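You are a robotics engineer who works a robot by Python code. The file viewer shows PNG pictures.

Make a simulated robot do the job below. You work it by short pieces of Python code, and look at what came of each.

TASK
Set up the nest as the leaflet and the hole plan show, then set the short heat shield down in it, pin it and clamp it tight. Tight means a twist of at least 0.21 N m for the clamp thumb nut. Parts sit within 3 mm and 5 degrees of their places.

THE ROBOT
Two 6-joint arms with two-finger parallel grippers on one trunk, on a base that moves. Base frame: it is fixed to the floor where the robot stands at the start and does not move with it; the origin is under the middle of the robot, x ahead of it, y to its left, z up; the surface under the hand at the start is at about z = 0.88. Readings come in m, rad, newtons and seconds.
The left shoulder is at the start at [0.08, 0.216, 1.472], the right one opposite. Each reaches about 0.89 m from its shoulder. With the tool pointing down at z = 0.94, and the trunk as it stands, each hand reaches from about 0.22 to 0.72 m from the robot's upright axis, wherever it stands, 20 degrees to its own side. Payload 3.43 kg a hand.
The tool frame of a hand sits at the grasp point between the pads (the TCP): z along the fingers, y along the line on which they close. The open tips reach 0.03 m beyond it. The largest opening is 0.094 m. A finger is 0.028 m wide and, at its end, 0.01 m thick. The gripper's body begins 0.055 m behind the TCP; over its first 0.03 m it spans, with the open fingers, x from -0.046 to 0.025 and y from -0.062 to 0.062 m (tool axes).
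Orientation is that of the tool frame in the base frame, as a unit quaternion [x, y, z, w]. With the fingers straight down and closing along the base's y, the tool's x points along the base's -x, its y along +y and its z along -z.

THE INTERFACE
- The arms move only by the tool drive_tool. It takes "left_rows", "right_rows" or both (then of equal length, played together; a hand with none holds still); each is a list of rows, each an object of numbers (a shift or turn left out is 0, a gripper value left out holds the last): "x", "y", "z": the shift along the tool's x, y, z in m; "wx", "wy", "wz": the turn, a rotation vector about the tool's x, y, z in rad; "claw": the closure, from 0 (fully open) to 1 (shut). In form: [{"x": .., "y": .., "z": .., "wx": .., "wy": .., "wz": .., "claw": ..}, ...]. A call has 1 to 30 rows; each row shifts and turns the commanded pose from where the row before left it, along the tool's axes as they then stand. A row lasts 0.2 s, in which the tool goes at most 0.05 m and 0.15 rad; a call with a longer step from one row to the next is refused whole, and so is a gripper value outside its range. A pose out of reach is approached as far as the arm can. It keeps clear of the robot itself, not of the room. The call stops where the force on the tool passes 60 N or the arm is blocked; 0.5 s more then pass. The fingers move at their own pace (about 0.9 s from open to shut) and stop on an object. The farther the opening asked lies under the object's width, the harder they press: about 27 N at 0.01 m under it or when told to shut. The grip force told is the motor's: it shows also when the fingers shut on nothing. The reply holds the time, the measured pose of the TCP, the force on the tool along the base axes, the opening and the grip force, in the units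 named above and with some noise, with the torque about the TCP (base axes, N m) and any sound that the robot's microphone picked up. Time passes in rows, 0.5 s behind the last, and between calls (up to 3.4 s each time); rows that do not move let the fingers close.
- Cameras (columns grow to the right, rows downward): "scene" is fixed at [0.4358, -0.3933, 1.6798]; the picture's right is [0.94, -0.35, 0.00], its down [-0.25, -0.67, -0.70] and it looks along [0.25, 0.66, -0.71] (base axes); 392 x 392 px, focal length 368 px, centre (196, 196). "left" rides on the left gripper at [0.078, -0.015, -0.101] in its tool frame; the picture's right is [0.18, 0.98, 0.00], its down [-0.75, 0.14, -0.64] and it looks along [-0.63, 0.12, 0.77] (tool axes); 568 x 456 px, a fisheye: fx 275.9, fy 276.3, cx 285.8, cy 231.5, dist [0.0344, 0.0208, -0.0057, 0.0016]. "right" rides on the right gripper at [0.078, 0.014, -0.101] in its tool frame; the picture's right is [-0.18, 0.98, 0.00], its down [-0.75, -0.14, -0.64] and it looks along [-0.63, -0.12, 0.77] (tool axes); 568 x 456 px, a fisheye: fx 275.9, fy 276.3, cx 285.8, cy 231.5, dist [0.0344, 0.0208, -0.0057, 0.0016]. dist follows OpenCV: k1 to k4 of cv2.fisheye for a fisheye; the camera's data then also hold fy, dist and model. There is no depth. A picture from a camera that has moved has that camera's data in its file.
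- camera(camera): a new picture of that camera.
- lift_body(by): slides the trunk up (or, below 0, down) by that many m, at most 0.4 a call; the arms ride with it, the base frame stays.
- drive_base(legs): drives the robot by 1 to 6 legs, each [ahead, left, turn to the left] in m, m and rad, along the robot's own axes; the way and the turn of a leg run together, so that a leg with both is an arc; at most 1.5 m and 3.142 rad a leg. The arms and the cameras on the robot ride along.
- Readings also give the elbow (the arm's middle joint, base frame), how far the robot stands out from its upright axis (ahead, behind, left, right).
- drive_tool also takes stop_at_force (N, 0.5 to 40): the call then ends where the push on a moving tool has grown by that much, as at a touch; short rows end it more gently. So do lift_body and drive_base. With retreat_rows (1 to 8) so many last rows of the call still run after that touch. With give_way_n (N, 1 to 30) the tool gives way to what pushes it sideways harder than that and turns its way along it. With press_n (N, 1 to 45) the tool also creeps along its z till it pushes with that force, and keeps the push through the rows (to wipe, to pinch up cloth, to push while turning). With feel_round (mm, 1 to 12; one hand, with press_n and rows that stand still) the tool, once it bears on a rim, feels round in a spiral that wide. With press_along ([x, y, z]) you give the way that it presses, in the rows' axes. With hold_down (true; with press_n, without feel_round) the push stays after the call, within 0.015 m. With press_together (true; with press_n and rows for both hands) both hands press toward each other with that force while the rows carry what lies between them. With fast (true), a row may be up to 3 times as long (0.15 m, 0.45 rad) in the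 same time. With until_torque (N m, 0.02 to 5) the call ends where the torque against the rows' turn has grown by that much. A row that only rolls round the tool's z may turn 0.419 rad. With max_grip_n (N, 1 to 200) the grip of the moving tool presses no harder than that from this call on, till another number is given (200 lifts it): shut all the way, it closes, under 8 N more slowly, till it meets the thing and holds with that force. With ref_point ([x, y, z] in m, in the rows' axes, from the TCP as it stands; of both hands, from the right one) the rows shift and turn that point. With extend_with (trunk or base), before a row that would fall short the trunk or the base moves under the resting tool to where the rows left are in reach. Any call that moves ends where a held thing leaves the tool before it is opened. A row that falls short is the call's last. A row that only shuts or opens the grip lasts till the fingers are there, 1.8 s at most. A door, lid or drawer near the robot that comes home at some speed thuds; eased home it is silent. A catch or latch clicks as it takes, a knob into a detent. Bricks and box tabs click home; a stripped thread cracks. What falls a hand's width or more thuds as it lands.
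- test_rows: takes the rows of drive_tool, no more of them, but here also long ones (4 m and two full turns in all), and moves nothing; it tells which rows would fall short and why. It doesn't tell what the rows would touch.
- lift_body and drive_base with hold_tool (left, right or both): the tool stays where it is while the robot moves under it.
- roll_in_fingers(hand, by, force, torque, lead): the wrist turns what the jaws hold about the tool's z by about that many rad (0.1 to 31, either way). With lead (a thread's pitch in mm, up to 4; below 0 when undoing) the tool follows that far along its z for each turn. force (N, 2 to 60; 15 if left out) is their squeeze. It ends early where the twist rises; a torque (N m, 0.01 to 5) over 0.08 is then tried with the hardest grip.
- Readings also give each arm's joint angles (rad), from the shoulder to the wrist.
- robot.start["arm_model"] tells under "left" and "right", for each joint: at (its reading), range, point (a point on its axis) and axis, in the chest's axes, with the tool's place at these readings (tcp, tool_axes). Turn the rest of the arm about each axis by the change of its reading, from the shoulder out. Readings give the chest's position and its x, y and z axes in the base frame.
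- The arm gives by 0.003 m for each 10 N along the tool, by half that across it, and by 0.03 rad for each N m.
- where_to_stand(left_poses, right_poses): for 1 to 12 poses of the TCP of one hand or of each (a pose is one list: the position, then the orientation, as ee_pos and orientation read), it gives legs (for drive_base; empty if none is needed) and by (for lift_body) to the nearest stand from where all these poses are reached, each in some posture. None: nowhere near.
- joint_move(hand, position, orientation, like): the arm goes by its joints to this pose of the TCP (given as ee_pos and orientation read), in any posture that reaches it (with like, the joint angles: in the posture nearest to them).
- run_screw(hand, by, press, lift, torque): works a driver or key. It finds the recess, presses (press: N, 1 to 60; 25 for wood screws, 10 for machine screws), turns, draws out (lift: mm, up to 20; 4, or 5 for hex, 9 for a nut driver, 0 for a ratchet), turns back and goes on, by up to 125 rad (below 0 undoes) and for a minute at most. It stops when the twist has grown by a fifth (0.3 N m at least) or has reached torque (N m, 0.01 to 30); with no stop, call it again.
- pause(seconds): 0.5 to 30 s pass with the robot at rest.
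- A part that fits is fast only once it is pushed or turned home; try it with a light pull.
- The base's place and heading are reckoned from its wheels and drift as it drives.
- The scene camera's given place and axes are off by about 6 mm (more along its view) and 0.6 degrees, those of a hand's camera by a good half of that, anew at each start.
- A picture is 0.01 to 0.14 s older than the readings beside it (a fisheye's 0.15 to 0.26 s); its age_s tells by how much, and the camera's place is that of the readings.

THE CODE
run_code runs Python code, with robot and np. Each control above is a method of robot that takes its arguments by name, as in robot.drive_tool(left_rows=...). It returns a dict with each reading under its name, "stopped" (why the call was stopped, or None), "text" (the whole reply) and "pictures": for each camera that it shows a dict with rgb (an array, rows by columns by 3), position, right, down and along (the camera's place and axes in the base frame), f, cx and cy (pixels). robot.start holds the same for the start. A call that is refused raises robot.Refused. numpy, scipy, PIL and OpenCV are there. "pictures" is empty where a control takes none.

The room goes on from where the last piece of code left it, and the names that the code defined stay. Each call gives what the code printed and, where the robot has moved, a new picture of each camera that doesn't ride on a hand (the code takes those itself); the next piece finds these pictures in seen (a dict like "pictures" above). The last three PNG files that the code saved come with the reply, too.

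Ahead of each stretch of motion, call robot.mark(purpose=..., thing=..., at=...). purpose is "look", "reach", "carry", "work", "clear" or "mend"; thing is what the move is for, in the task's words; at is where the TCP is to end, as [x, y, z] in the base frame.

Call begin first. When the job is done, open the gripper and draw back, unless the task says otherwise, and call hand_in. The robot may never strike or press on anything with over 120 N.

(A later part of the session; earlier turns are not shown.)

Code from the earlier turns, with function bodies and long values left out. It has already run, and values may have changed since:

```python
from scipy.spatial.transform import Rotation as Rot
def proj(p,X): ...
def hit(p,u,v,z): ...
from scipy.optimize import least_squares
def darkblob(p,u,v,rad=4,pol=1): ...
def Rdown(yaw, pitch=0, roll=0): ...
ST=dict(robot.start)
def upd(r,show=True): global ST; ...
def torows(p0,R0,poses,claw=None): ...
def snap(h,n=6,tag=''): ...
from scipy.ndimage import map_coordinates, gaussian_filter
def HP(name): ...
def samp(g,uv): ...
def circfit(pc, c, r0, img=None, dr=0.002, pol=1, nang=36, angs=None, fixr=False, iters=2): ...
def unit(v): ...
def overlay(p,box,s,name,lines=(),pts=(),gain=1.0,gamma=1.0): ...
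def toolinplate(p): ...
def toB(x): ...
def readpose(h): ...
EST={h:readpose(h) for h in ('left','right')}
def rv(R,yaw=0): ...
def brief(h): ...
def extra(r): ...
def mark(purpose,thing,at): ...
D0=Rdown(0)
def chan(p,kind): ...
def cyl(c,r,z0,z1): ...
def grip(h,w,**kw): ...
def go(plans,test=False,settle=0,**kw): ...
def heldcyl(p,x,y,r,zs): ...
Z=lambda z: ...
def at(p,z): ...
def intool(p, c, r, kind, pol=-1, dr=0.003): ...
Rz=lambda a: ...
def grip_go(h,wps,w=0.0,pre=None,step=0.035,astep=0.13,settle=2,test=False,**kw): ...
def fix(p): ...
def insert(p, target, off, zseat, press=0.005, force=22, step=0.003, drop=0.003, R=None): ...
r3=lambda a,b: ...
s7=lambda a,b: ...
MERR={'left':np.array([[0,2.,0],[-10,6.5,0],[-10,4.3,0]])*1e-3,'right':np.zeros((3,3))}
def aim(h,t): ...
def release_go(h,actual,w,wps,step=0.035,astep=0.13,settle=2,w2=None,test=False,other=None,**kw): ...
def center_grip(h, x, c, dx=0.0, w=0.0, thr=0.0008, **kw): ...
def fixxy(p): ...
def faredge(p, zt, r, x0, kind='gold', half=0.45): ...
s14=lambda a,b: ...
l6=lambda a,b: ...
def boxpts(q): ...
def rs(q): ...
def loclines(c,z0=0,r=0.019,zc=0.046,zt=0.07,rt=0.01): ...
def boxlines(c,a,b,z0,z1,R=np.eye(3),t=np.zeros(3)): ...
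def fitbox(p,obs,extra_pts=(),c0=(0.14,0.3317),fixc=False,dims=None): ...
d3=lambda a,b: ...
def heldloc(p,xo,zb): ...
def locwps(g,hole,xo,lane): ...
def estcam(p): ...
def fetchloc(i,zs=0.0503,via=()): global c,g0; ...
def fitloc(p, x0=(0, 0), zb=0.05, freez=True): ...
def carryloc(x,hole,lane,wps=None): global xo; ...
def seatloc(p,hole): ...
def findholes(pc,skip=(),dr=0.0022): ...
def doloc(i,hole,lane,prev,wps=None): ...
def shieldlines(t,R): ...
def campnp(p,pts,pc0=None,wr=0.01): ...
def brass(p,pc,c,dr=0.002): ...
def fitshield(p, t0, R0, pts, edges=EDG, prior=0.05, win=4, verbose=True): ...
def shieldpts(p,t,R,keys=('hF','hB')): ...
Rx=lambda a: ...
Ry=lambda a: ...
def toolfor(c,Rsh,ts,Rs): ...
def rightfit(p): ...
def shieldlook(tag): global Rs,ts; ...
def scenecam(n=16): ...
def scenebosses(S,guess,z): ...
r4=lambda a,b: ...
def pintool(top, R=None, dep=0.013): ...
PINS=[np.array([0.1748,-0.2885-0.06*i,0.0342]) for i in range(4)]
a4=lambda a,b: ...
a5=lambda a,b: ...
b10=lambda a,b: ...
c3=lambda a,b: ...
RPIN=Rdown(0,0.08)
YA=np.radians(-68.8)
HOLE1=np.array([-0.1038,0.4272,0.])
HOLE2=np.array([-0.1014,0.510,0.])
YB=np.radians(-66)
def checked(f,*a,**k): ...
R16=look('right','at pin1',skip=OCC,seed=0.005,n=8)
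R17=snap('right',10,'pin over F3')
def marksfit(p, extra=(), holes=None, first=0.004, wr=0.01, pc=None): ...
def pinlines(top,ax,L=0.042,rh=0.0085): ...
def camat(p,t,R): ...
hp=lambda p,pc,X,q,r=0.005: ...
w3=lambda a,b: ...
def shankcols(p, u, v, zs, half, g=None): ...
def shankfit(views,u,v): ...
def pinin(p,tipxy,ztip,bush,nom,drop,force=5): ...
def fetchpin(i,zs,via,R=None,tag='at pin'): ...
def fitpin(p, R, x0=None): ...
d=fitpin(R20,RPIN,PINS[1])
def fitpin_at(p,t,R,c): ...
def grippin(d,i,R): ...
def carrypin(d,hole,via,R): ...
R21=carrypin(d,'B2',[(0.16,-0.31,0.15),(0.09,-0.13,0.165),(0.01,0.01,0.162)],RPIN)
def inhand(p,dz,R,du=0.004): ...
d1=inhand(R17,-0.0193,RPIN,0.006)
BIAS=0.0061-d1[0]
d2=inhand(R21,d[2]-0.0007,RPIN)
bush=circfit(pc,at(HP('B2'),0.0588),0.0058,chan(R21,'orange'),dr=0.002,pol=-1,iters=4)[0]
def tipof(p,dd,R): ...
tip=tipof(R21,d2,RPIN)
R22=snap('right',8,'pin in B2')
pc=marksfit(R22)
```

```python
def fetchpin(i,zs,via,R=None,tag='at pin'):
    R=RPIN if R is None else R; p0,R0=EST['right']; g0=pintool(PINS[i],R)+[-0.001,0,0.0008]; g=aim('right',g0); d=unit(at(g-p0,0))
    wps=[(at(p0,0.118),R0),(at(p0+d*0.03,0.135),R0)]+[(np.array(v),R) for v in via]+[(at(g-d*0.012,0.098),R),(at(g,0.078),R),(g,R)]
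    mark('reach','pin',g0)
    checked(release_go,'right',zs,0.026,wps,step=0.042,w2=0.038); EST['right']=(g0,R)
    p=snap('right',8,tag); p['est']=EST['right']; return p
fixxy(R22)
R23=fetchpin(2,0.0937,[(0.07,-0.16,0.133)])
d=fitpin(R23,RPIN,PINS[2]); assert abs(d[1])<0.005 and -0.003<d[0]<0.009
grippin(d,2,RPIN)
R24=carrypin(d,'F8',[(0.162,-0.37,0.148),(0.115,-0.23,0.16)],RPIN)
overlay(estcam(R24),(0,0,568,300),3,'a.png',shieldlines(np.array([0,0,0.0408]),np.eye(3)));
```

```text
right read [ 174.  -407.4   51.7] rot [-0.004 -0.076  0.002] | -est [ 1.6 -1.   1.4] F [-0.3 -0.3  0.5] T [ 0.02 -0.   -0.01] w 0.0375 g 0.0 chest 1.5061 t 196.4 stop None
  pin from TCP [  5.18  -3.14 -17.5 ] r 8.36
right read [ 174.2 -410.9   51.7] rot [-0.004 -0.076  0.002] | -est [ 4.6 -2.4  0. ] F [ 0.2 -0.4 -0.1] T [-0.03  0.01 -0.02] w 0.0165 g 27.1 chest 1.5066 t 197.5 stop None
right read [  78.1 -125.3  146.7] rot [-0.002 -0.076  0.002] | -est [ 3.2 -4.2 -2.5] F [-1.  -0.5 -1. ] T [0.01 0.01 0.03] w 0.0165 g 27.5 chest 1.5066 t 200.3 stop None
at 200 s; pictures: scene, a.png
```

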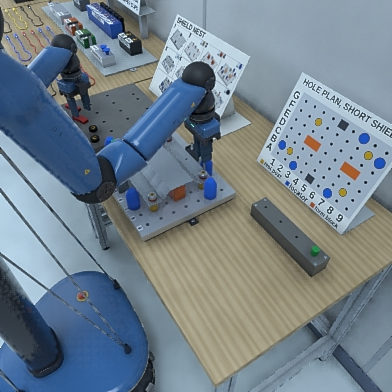

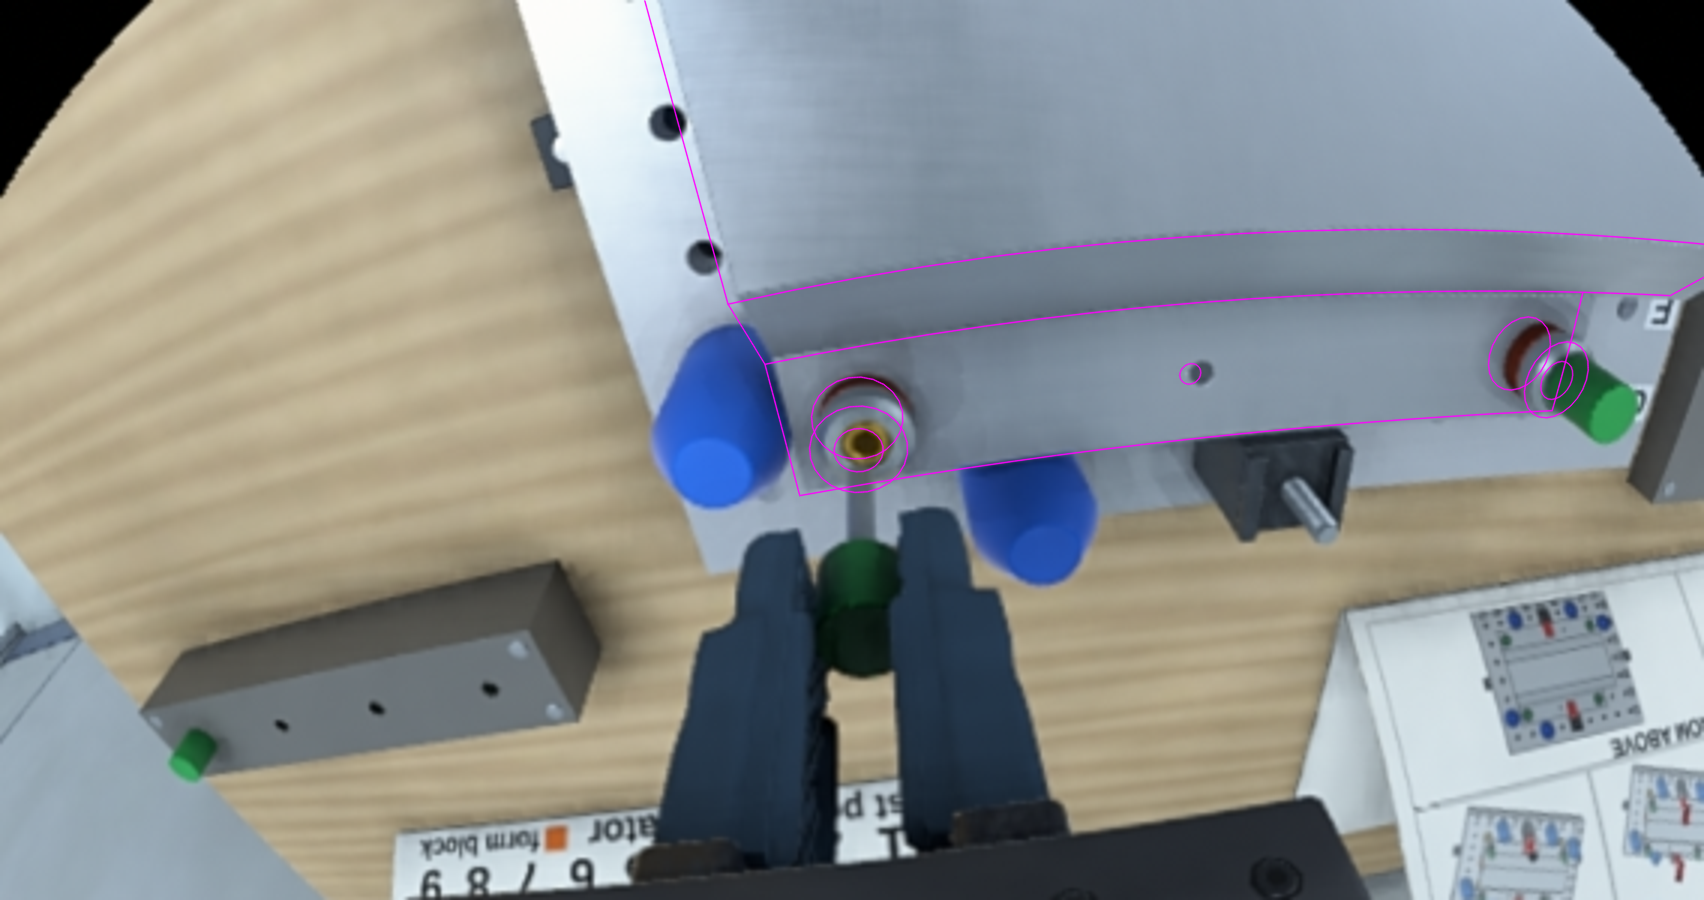

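```python
e=estcam(R24)
def topc(p,e,X,q,r,kind,pol=-1): return (np.array(X),proj(e,circfit(e,hit(e,q[0],q[1],X[2]),r,chan(p,kind),dr=0.002,pol=pol,iters=3)[0])[0])
pts=[hp(R24,e,HP('D9'),d3(668,122)),hp(R24,e,HP('E9'),d3(704,257)),hp(R24,e,HP('F1'),d3(1628,306)),(np.array([0.12,0,0.0646]),d3(1328,531)),(np.array([0.15,-0.19,0]),d3(707,575)),
 (np.array([0.08,-0.03,0.0408]),darkblob(R24,*d3(1201,372),5)[:2]),(np.array([0.08,0.08,0.0788]),d3(1612,420)),(np.array([0.08,-0.16,0.0605]),d3(711,472)),(np.array([0.12,-0.08,0.0605]),d3(1045,556))]
pc=campnp(R24,pts,e)
bush=circfit(pc,at(HP('F8'),0.0588),0.0058,chan(R24,'orange'),dr=0.002,pol=-1,iters=4)[0]; print(bush)
d2=inhand(R24,d[2],RPIN); tip=tipof(R24,d2,RPIN); print('tip',tip)
overlay(pc,(245,125,330,235),8,'b.png',pinlines(tip+[0,0,0.065],np.array([0,0,-1.]),0.044),gamma=0.8);
```

```text
[ 0.  -0.1 -0.  -0.2 -0.6  0.4 -1.9  0.4  0.4 -0.2  0.7 -0.6  0.8 -1.5
  0.1  0.8 -0.8  0.2]
tool [  76.9 -122.4  148.2] [-0.0091  0.0055  0.0055]
[ 0.07989157 -0.12108135  0.0588    ]
  pin from TCP [  5.24  -0.27 -17.5 ] r 8.1
tip [ 0.0813824  -0.12284595  0.06565037]
at 200 s; pictures: b.png
```

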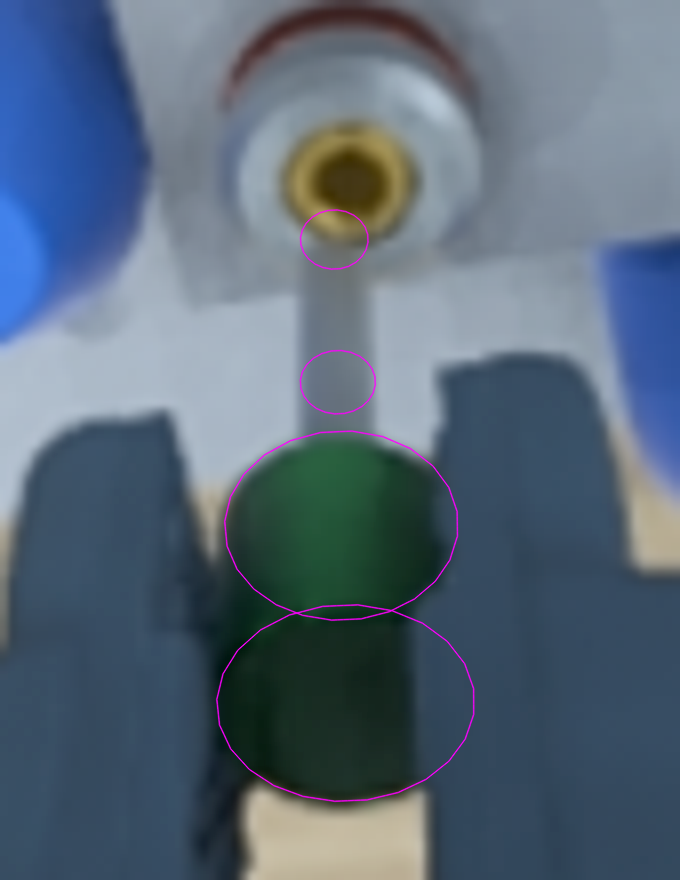

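```python
mark('work','pin through the shield into F8',pintool([0.08,-0.12,0.079]))
pinin(R24,tip[:2]+[0.0003,0],tip[2],bush[:2],[0.08,-0.1207],tip[2]+0.065-0.0788+0.004,force=10)
R25=snap('right',8,'pin in F8')
overlay(estcam(R25),(150,30,420,260),4,'a.png',shieldlines(np.array([0,0,0.0408]),np.eye(3))+cyl([0.08,-0.12],0.0085,0.0588,0.0788))
zs=readpose('right')[0][2]; print('head top',zs+d[2])
```

```text
shifts [-1.8  1.9  0. ] [-1.7  2.1  0. ]
right read [  76.7 -122.1   95.4] rot [-0.004 -0.078  0.002] | -est [ 1.5 -1.8  3.1] F [-1.  -1.   7.5] T [-0.02  0.    0.02] w 0.0165 g 27.2 chest 1.506 t 204.7 stop None
  sank 52.8
head top 0.07790000000000008
at 205 s; pictures: scene, a.png
```

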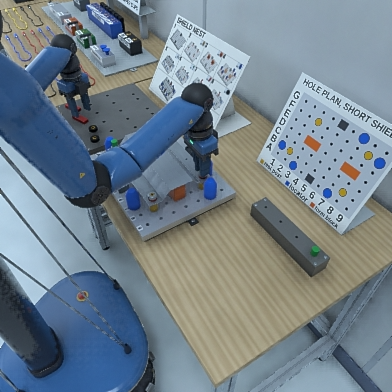

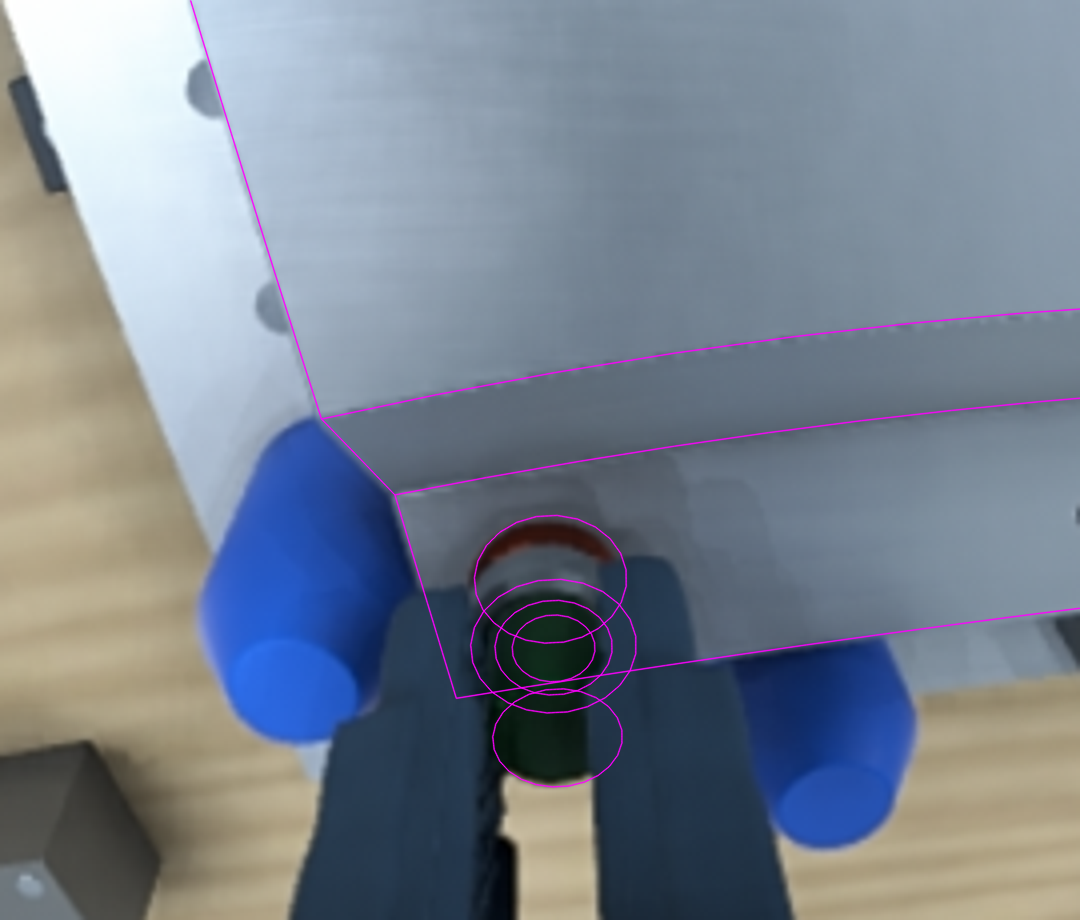

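```python
for q in ([-0.083,-0.12,0.149],[-0.065,-0.14,0.154]):
    s=robot.test_rows(right_rows=torows(*EST['right'],[(np.array(q),RPIN)]))['text']; print(s[:150]); assert 'every row' in s
MERR['right']=np.array([[0,0,0],[0,-2.,0],[0,-2,0]])*1e-3
R26=fetchpin(3,zs,[(0.14,-0.32,0.125)])
d=fitpin(R26,RPIN,PINS[3]); assert abs(d[1])<0.005 and -0.003<d[0]<0.009
grippin(d,3,RPIN)
R27=carrypin(d,'B8',[(0.15,-0.44,0.135),(0.03,-0.27,0.152)],RPIN)
pc=marksfit(R27)
overlay(pc,(0,0,568,300),3,'a.png',shieldlines(np.array([0,0,0.0408]),np.eye(3)));
```

```text
every row is in reach
every row is in reach
right read [ 175.4 -469.6   52. ] rot [-0.001 -0.08   0.004] | -est [ 3.  -0.4  0.8] F [-0.6  0.2 -0.2] T [-0.04 -0.    0.01] w 0.0375 g 0.1 chest 1.5063 t 208.4 stop None
  pin from TCP [  3.32   0.6  -17.8 ] r 8.37
right read [ 175.5 -469.7   51.7] rot [-0.001 -0.08   0.004] | -est [ 4.1 -1.2 -0.3] F [-0.4  0.8 -0.3] T [-0.01  0.02  0.03] w 0.0165 g 27.3 chest 1.5062 t 209.4 stop None
right read [ -81.9 -122.7  148. ] rot [-0.    -0.076  0.002] | -est [ 1.5 -3.4 -1.3] F [0.9 0.1 0.7] T [-0.02  0.01  0.03] w 0.0165 g 27.0 chest 1.5062 t 213.0 stop None
['A6', 'A8', 'A9', 'B9', 'C9', 't0'] [-0.  -0.  -0.  -0.1 -0.1  0.   0.   0.1  0.2 -0.  -0.   0.1]
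tool [ -83.5 -119.3  149.3] [-0.009  -0.0031  0.0026]
at 213 s; pictures: scene, a.png
```

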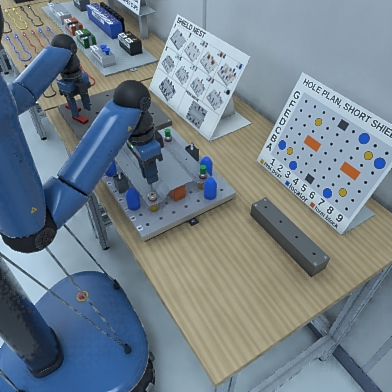

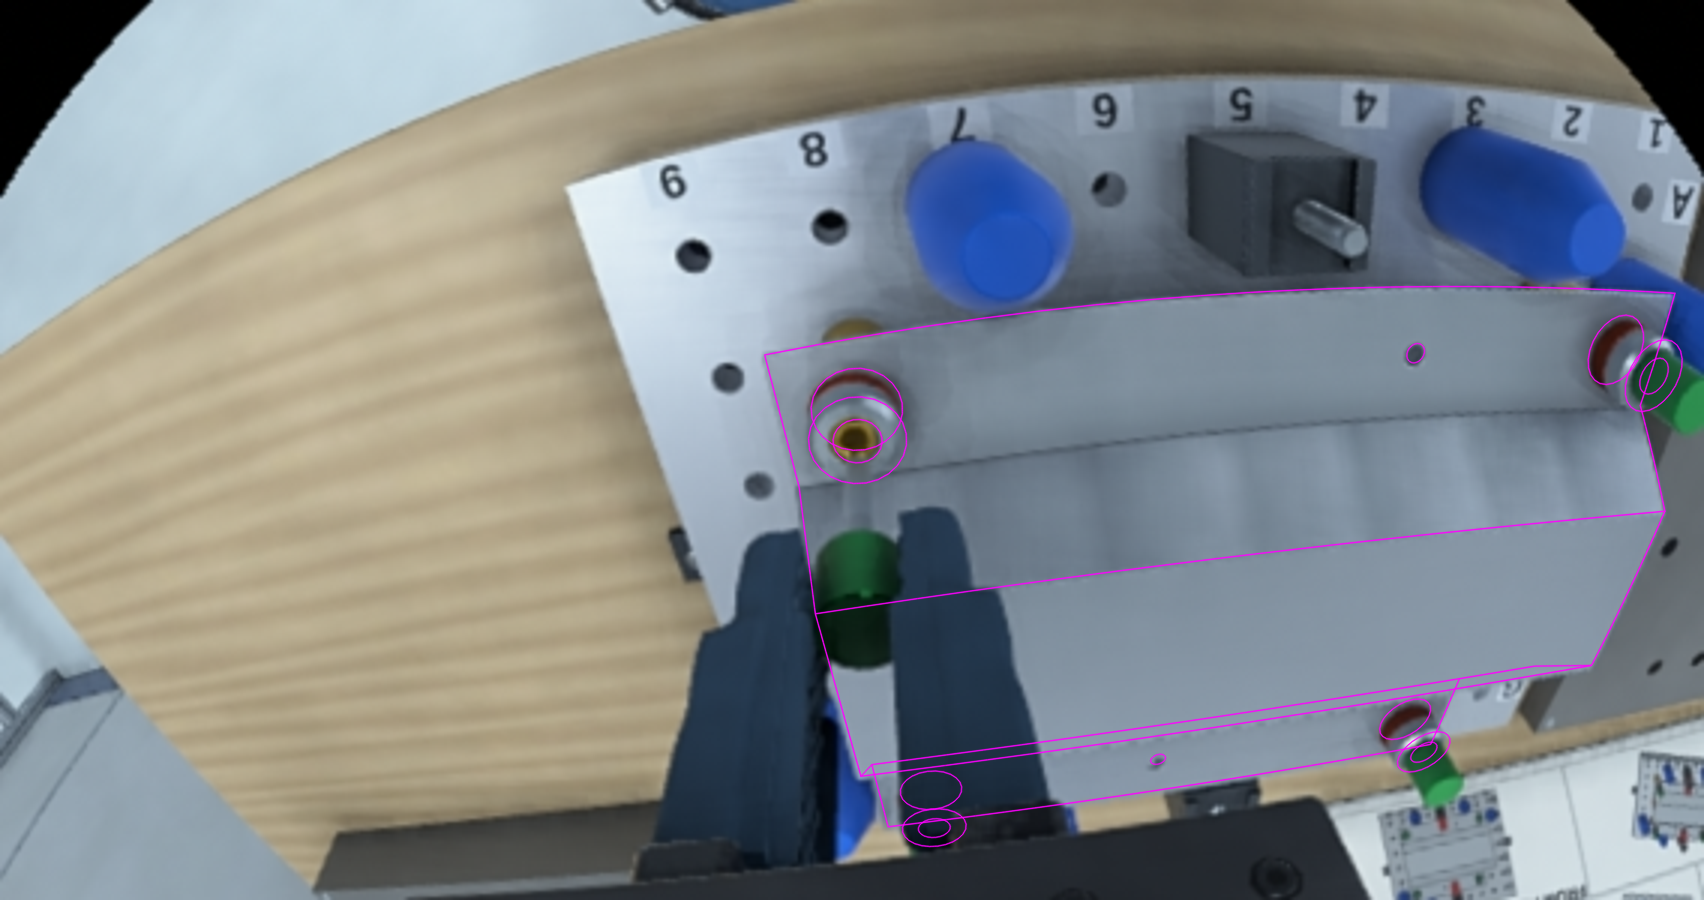

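```python
bush=circfit(pc,at(HP('B8'),0.0588),0.0058,chan(R27,'orange'),dr=0.002,pol=-1,iters=4)[0]; print(bush)
d2=inhand(R27,d[2],RPIN); tip=tipof(R27,d2,RPIN); print('tip',tip); assert np.linalg.norm(tip[:2]-bush[:2])<0.003
mark('work','pin through the shield into B8',pintool([-0.08,-0.12,0.079]))
pinin(R27,tip[:2],tip[2],bush[:2],[-0.08,-0.12],tip[2]+0.065-0.0788+0.004,force=10)
R28=snap('right',8,'pin in B8'); pc=marksfit(R28)
overlay(pc,(150,30,420,260),4,'a.png',shieldlines(np.array([0,0,0.0408]),np.eye(3))+cyl([-0.08,-0.12],0.0085,0.0588,0.0788))
zs=readpose('right')[0][2]; print('head top',zs+d[2])
L37=snap('left',8,'over strap1'); L37['est']=EST['left']
def straplines(hole,yaw,z1,R=np.eye(3),t=np.zeros(3)):
    L=boxlines([0.01725,0],0.0625,0.022,z1-0.012,z1)+cyl([0,0],0.0045,z1,z1)[:1]
    return [(l@Rz(yaw).T+at(hole,0))@R.T+t for l in L]
overlay(estcam(L37),(100,0,500,280),4,'b.png',straplines(HOLE1,YA,0)+straplines(HOLE2,YB,0));
```

```text
[-0.0806311  -0.12074106  0.0588    ]
  pin from TCP [  2.9   -0.04 -17.8 ] r 7.8
tip [-0.08067455 -0.11974021  0.06652152]
  shifts [ 0.2 -0.8  0. ] [ 0.7 -0.3  0. ]
["stopped in row 21 (right hand): the force on the tool changed by as much as was asked; the commanded pose now lies on the row's line, as far along as the tool got"]
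right read [ -80.6 -121.2   96.4] rot [ 0.002 -0.079  0.004] | -est [ 2.2 -1.6  3.8] F [-1.2  0.5  1.1] T [ 0.1   0.08 -0.01] w 0.0165 g 27.2 chest 1.5064 t 217.6 stop stopped in row 21 (right hand): the force on the tool changed by as much as was asked; the commanded pose now lies on the row's line, as far along as the tool got
  sank 52.9
['A6', 'A8', 'A9', 'B9'] [-0.  0.  0. -0. -0.  0.  0. -0.]
tool [ -81.9 -120.4   96.3] [0.0005 0.0024 0.0037]

head top 0.0786
at 218 s; pictures: scene, a.png, b.png
```

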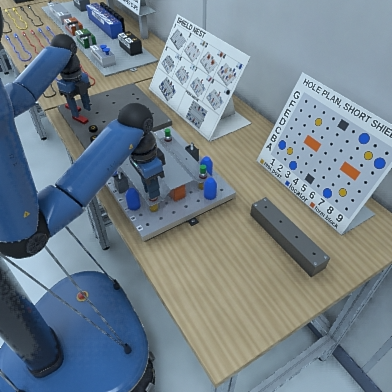

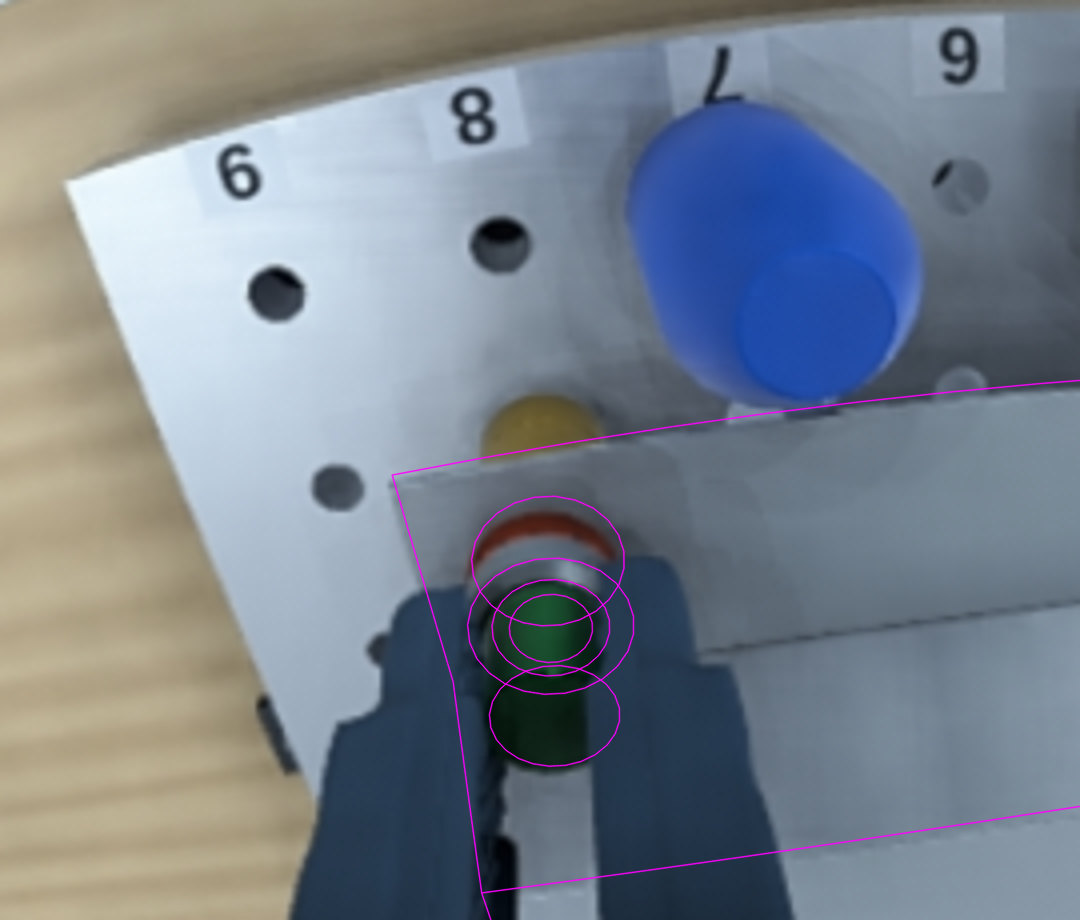

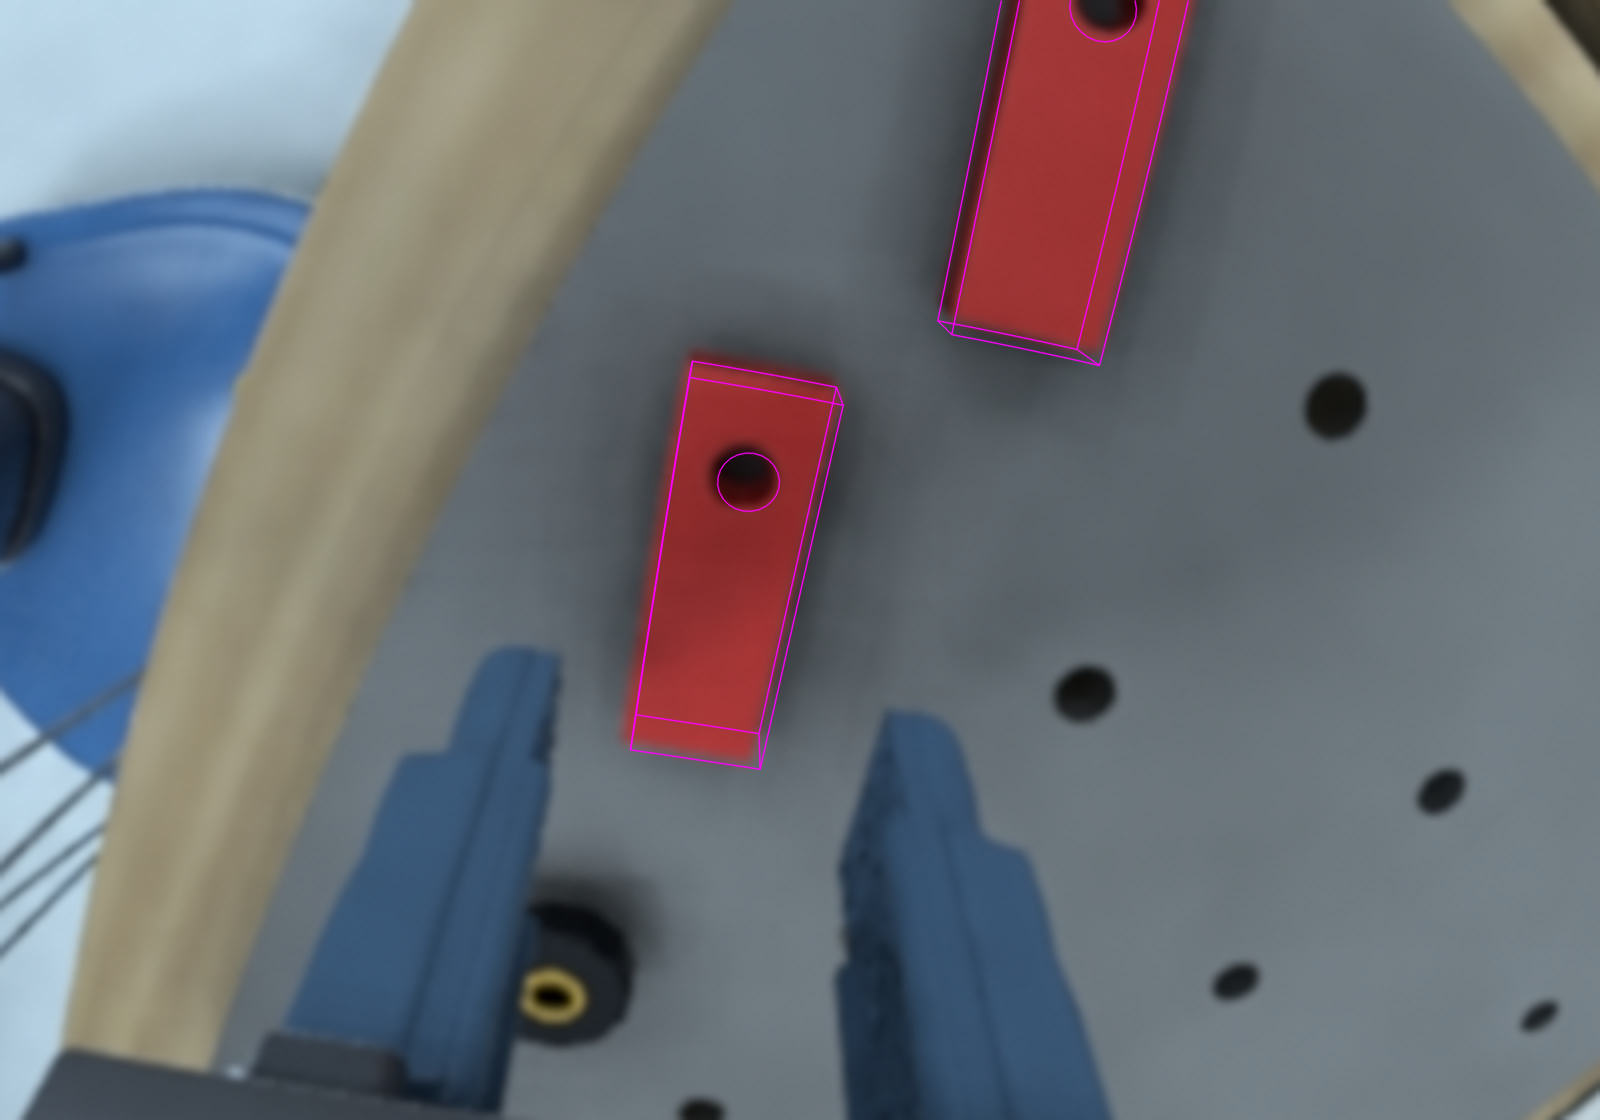

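```python
pcL=marksfit(L37,holes=['G1'])
def fitstrap(pc,hole,yaw,z1,near=True,verbose=True):
    # hole and heading of a strap from its top face's outline, in the frame of pc
    g=chan(pc,'red'); x=np.array([hole[0],hole[1],yaw])
    f=circfit(pc,at(hole,z1),0.0045,chan(pc,'R'),dr=0.003,pol=1,iters=4); x[:2]=f[0][:2]
    for it in range(3):
        E=[]
        for sgn in (1,-1):
            for a in np.linspace(-0.011,0.044,14):
                n=Rz(x[2])@[0,sgn,0]; X=at(x,z1)+Rz(x[2])@[a,0,0]; s=np.linspace(0.008,0.014,49); I=gaussian_filter(samp(g,proj(pc,X+s[:,None]*n)),2); G=-np.gradient(I); w=np.clip(G-0.6*G.max(),0,None)
                if G.max()>1.0: E.append((a,sgn,(w*s).sum()/w.sum()))
        E=np.array(E); o=least_squares(lambda y:(E[:,1]*E[:,2]-(y[0]+y[1]*E[:,0]+E[:,1]*y[2]))*1000,[0,0,0.011],loss='soft_l1',f_scale=0.2); x[2]+=o.x[1]
    if verbose: print('  strap hole',(x[:2]*1000).round(2),'yaw',round(x[2],4),'r',round(f[1]*1000,2),'e',round(f[2],2),'side',(o.x*1000).round(2))
    return x
s1=fitstrap(pcL,HOLE1,YA,0.0); fix(L37)
YA=s1[2]; HOLE1=at(s1,0); GD=0.032
Ract=toolinplate(L37)[1]; print(Rot.from_matrix(Ract@EST['left'][1].T).as_rotvec())
RA=Rdown(YA-0.004); sg1=at(HOLE1+GD*np.array([np.cos(YA),np.sin(YA),0]),0.0205)
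p0,R0_=EST['right']
wps=[(at(p0,0.118),R0_),(at(p0+[0,-0.035,0],0.13),R0_),(np.array([-0.09,-0.42,0.115]),Rdown(-0.1,0.04))]
mark('reach','strap',sg1)
checked(release_go,'right',zs,0.026,wps,w2=0.06,step=0.042,other=dict(wps=[(at(sg1,0.04),RA),(sg1,RA)]))
L38=snap('left',8,'at strap1'); pcL=marksfit(L38,holes=['G1'],first=0.003); s=fitstrap(pcL,HOLE1,YA,0.0); t,R=toolinplate(L38); print('hole in tool',R.T@(at(s,0)-t),'yaw diff',s[2]-Rot.from_matrix(R@D0.T).as_euler('ZYX')[0])
overlay(pcL,(100,0,500,280),4,'b.png',straplines(s,s[2],0));
```

```text
['t2', 't3', 't4', 't5', 't7', 't8'] [-0.  -0.1 -0.1  0.1 -0.   0.1  0.1  0.  -0.1  0.   0.1 -0.2]
tool [-91.4 398.4  57.9] [-0.0078 -0.0124  0.0068]

  strap hole [-103.63  427.68] yaw -1.2091 r 4.61 e 0.11 side [ 0.04 -0.   10.91]
[-0.00783707 -0.01240005  0.00683605]
right read [ -86.3 -421.   114.2] rot [-0.    -0.038 -0.093] | -est [ 3.7 -1.  -0.8] F [ 1.   0.3 -0.8] T [ 0.03 -0.03  0.02] w 0.0597 g 0.0 chest 1.5064 t 220.5 stop None
left read [-95.7 394.1  22.2] rot [ 0.002 -0.004 -1.202] | -est [-3.4 -3.7  1.7] F [-0.3  0.1 -1.1] T [ 0.04 -0.01 -0.01] w 0.0422 g 0.0 chest 1.5064 t 220.5 stop None
['t2', 't3', 't4', 't7'] [ 0. -0.  0.  0. -0.  0. -0. -0.]
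tool [-91.7 396.9  21. ] [-0.0056 -0.0086  0.0112]

  strap hole [-103.5   427.51] yaw -1.2081 r 4.68 e 0.06 side [-0.03 -0.   10.88]
hole in tool [ 3.29497038e-02 -9.33297121e-05  2.06905315e-02] yaw diff -0.006184810825220266
at 221 s; pictures: scene, b.png
```

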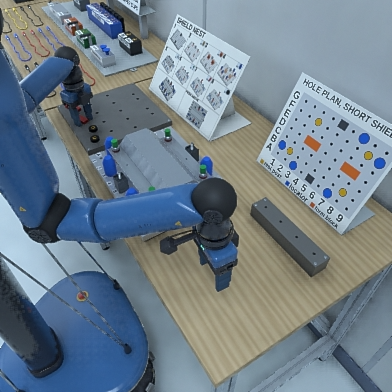

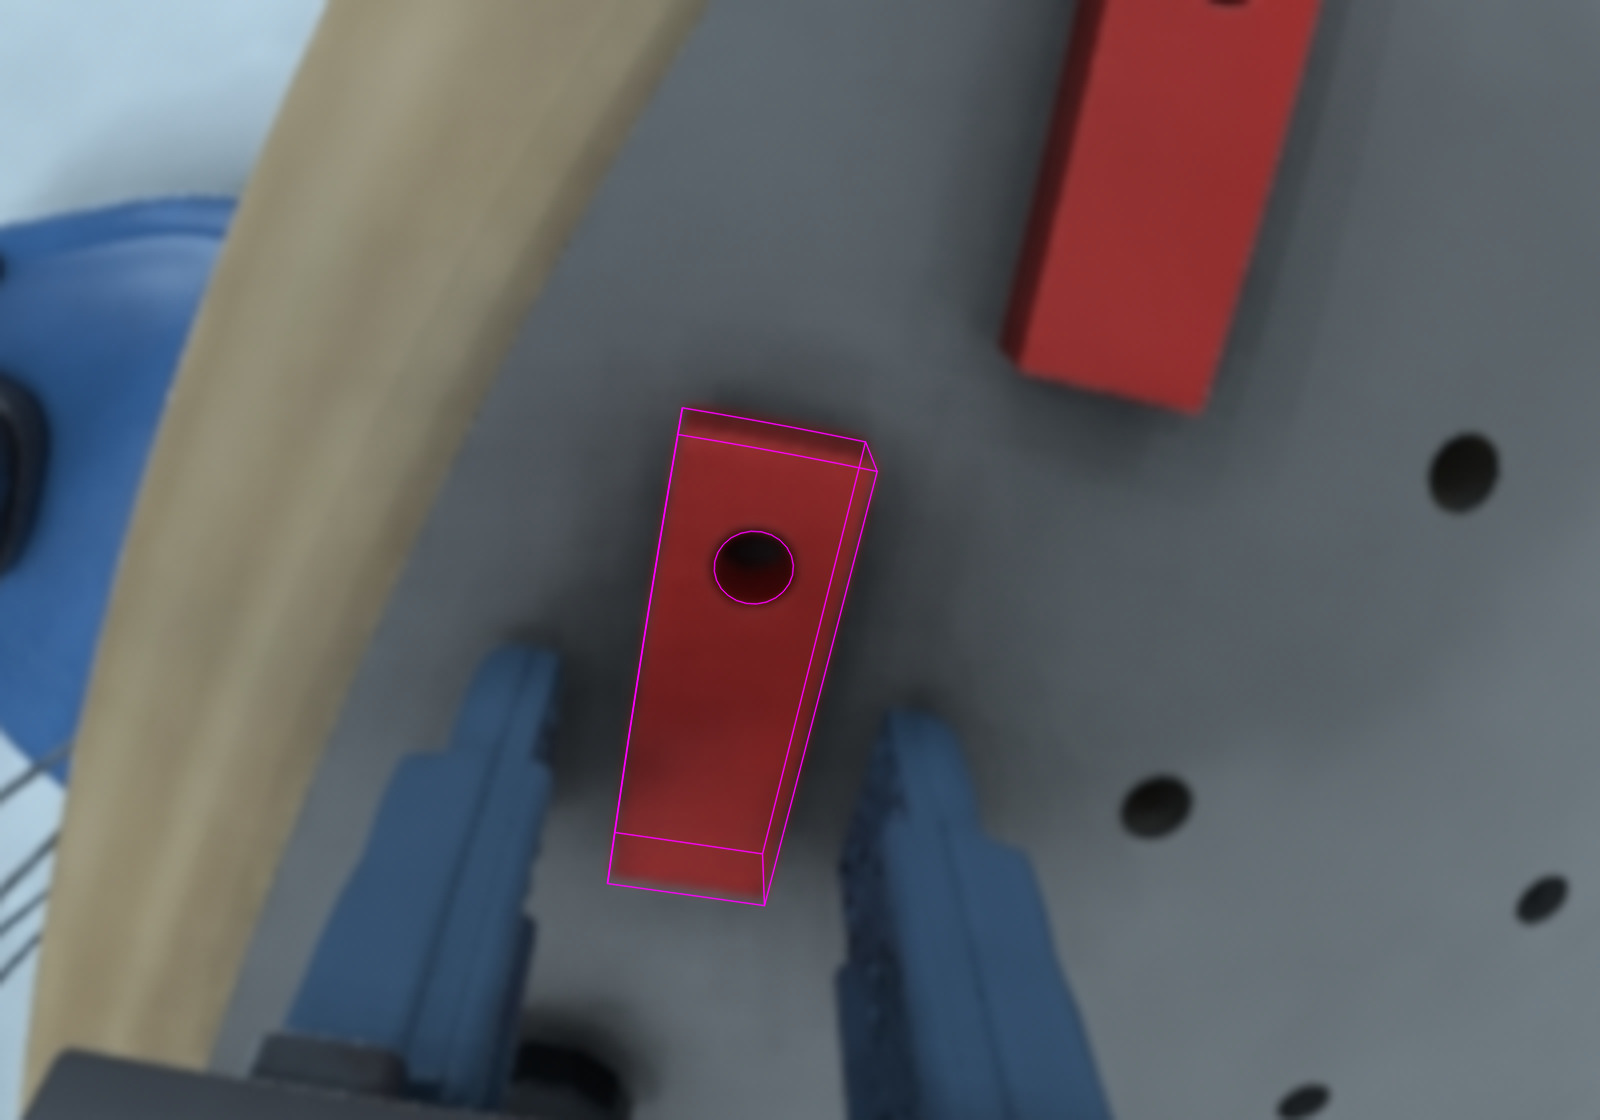

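```python
fix(L38); HX=0.033; HZ=0.0207
g,R=EST['left']; RG=Rdown(-np.pi-0.007); h0=np.array([0.12-HX,0,0.104]); hv=aim('left',h0)
wps=[(g+[0,0,0.02],R),(np.array([-0.07,0.37,0.085]),Rdown(YA-0.2)),(np.array([0.0,0.26,0.124]),Rdown(-2.1)),(np.array([0.07,0.11,0.13]),Rdown(-2.85)),(hv+[-0.002,0.02,0.014],RG),(hv,RG)]
go({'left':dict(wps=wps+[(at(hv,0.072),RG)])},test=True)
```

```text
18 every row is in reach
at 221 s; pictures: scene
```

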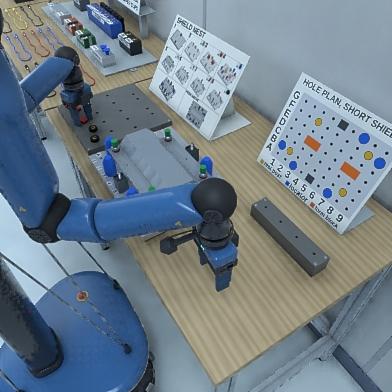

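```python
grip('left',0.0); assert 0.02<ST['left_grip_width']<0.024
mark('carry','clamp strap to the stud at G5',h0)
go({'left':dict(wps=wps,step=0.04)},settle=2); EST['left']=(h0,RG)
L39=snap('left',10,'strap over G5'); L39['est']=EST['left']
pc=marksfit(L39,holes=['G1','G2','G3','G4','G6','G8','G9','F1','F2'],first=0.006)
t,R=toolinplate(L39); print(rv(R,-np.pi))
overlay(pc,(0,0,568,300),3,'a.png',shieldlines(np.array([0,0,0.0408]),np.eye(3))+cyl([0.12,0],0.004,0.041,0.0646));
```

```text
left read [-94.7 392.8  23.4] rot [ 0.002 -0.004 -1.202] | -est [-3.  -4.1  2.4] F [ 0.4 -0.1  2.1] T [-0.01 -0.04 -0.03] w 0.0208 g 26.8 chest 1.5063 t 221.5 stop None
left read [ 86.4  -0.5 108.1] rot [ 0.007  0.006 -3.14 ] | -est [-1.6 -2.3  1.9] F [-0.4 -0.6  0. ] T [ 0.02  0.02 -0.05] w 0.0208 g 26.9 chest 1.5062 t 225.7 stop None
['G1', 'G2', 'G3', 'G4', 'G6', 'G9', 'F1', 't0', 't5'] [-0.   0.  -0.   0.1 -0.   0.1  0.1 -0.1  0.   0.  -0.   0.   0.  -0.
 -0.  -0.2  0.   0.1]
tool [ 90.4  -0.6 107.3] [ 0.0064 -0.0014  0.0085]

[ 0.00637288 -0.00134654  0.00146545]
at 226 s; pictures: scene, a.png
```

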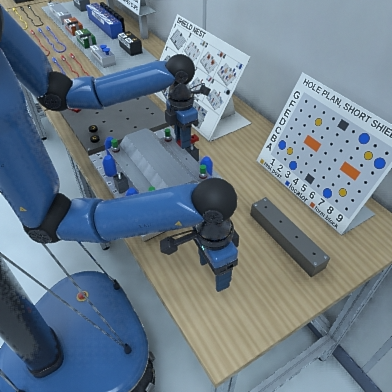

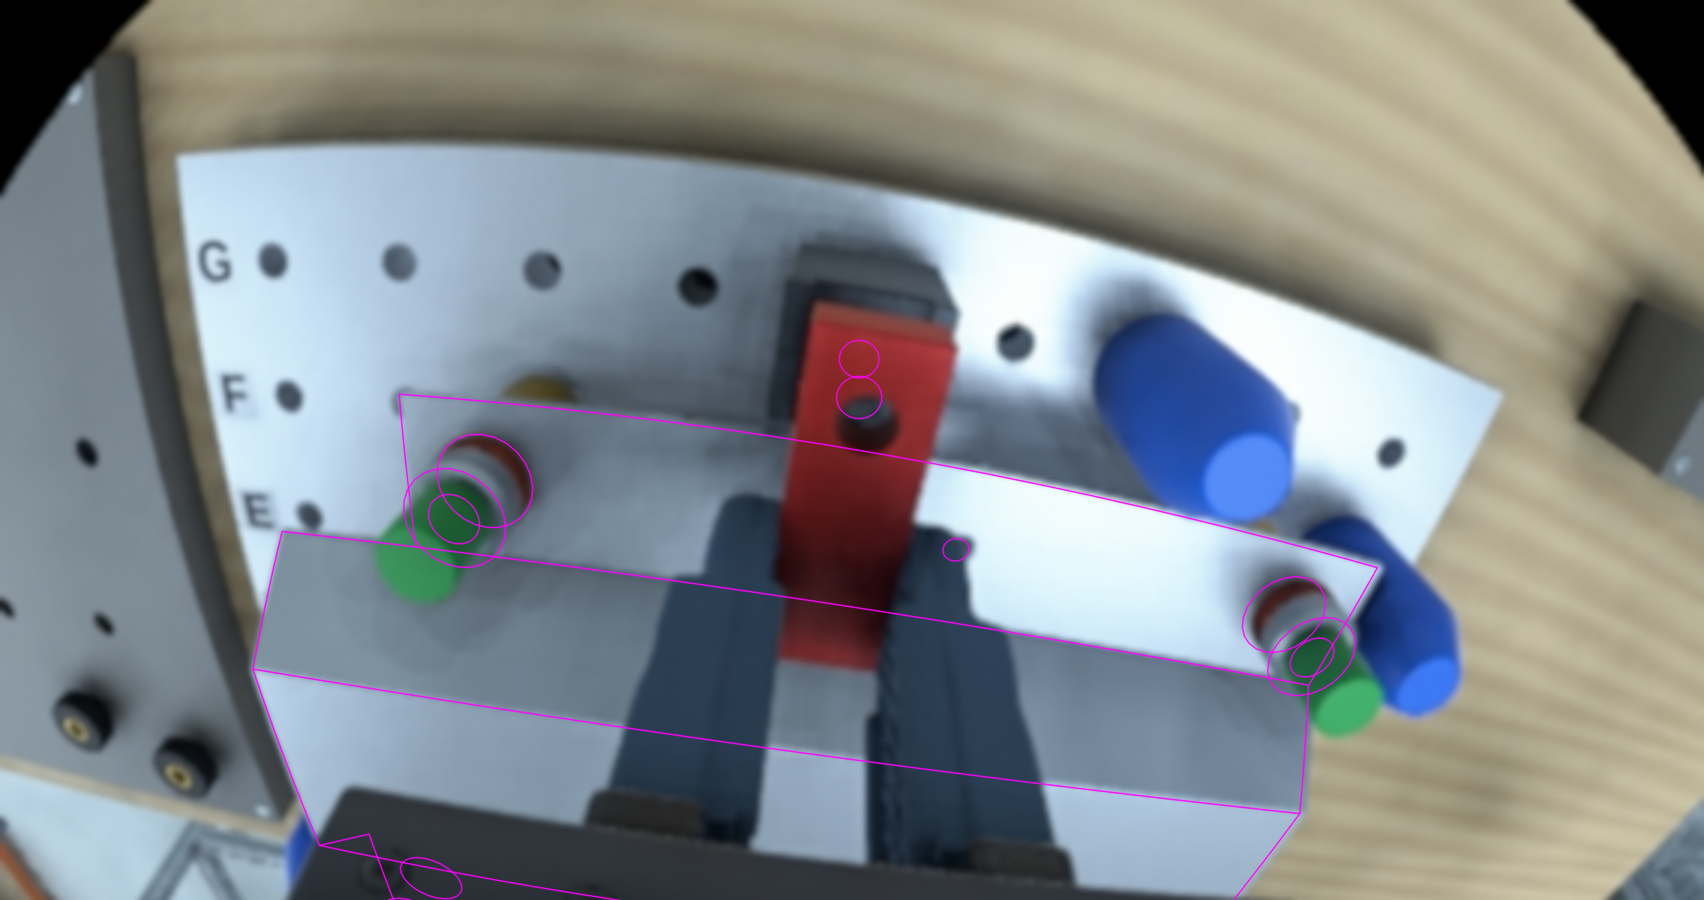

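```python
def heldstrap(p,yaw,hz=0.0207):
    t,R=toolinplate(p); X=t+R@[HX,0,hz]; s=fitstrap(p['pc'],X,yaw,X[2]); print('  top z',X[2],'hole in tool',R.T@(at(s,X[2])-t)); return s,X[2]
s,zt=heldstrap(L39,-np.pi)
overlay(pc,(230,70,350,240),6,'a.png',straplines(s,s[2],zt),gamma=0.8);
```

```text
strap hole [123.55  -0.63] yaw -3.1306 r 4.7 e 0.05 side [-0.31  0.   10.53]
  top z 0.08664059620823722 hole in tool [0.03317356 0.00021481 0.02069887]
at 226 s; pictures: a.png
```

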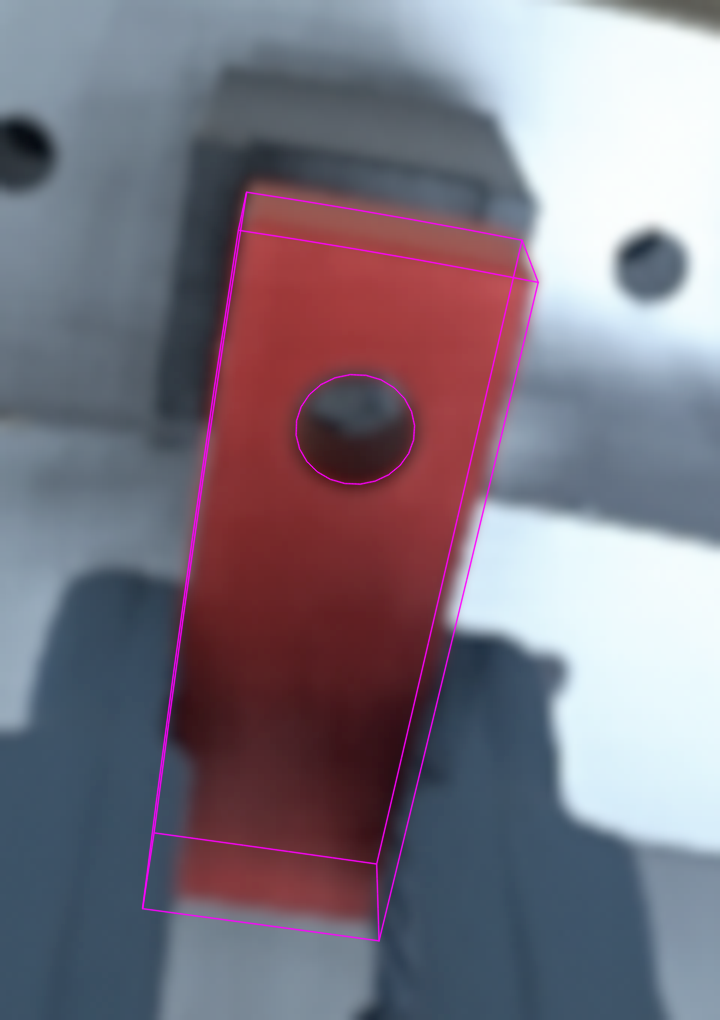

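```python
fix(L39); t=EST['left'][0]; tg=t+[-0.0032,0.0006,-0.0075]
mark('work','clamp strap onto the stud at G5',at(tg,0.074))
go({'left':dict(wps=[(tg+[0.0003,0,0.003],RG),(tg,RG)],step=0.005)},settle=2)
L40=snap('left',10,'strap over G5'); pc=marksfit(L40,holes=['G1','G2','G3','G4','G6','G8','G9','F1','F2'],first=0.003); s,zt=heldstrap(L40,-np.pi,0.0215)
overlay(pc,(230,70,350,240),6,'a.png',straplines(s,s[2],zt)+cyl([0.12,0],0.004,0.0646,0.0646),gamma=0.8);
```

```text
left read [ 84.7  -0.6 101.1] rot [ 0.004  0.006 -3.138] | -est [-2.4 -0.6  1.3] F [-1.2  0.4 -0.1] T [ 0.01 -0.   -0.01] w 0.0208 g 26.5 chest 1.5062 t 226.7 stop None
['G1', 'G2', 'G3', 'G4', 'G6', 'G9', 'F1', 't0', 't5'] [-0.   0.  -0.   0.  -0.   0.   0.  -0.1  0.   0.  -0.   0.   0.   0.
 -0.  -0.2  0.1  0.2]
tool [ 86.7   1.  100. ] [ 0.0061 -0.0022  0.0101]

  strap hole [119.58   0.87] yaw -3.131 r 4.68 e 0.04 side [-0.3   0.   10.61]
  top z 0.07860873677284085 hole in tool [0.03283011 0.00032171 0.02149768]
at 227 s; pictures: scene, a.png
```

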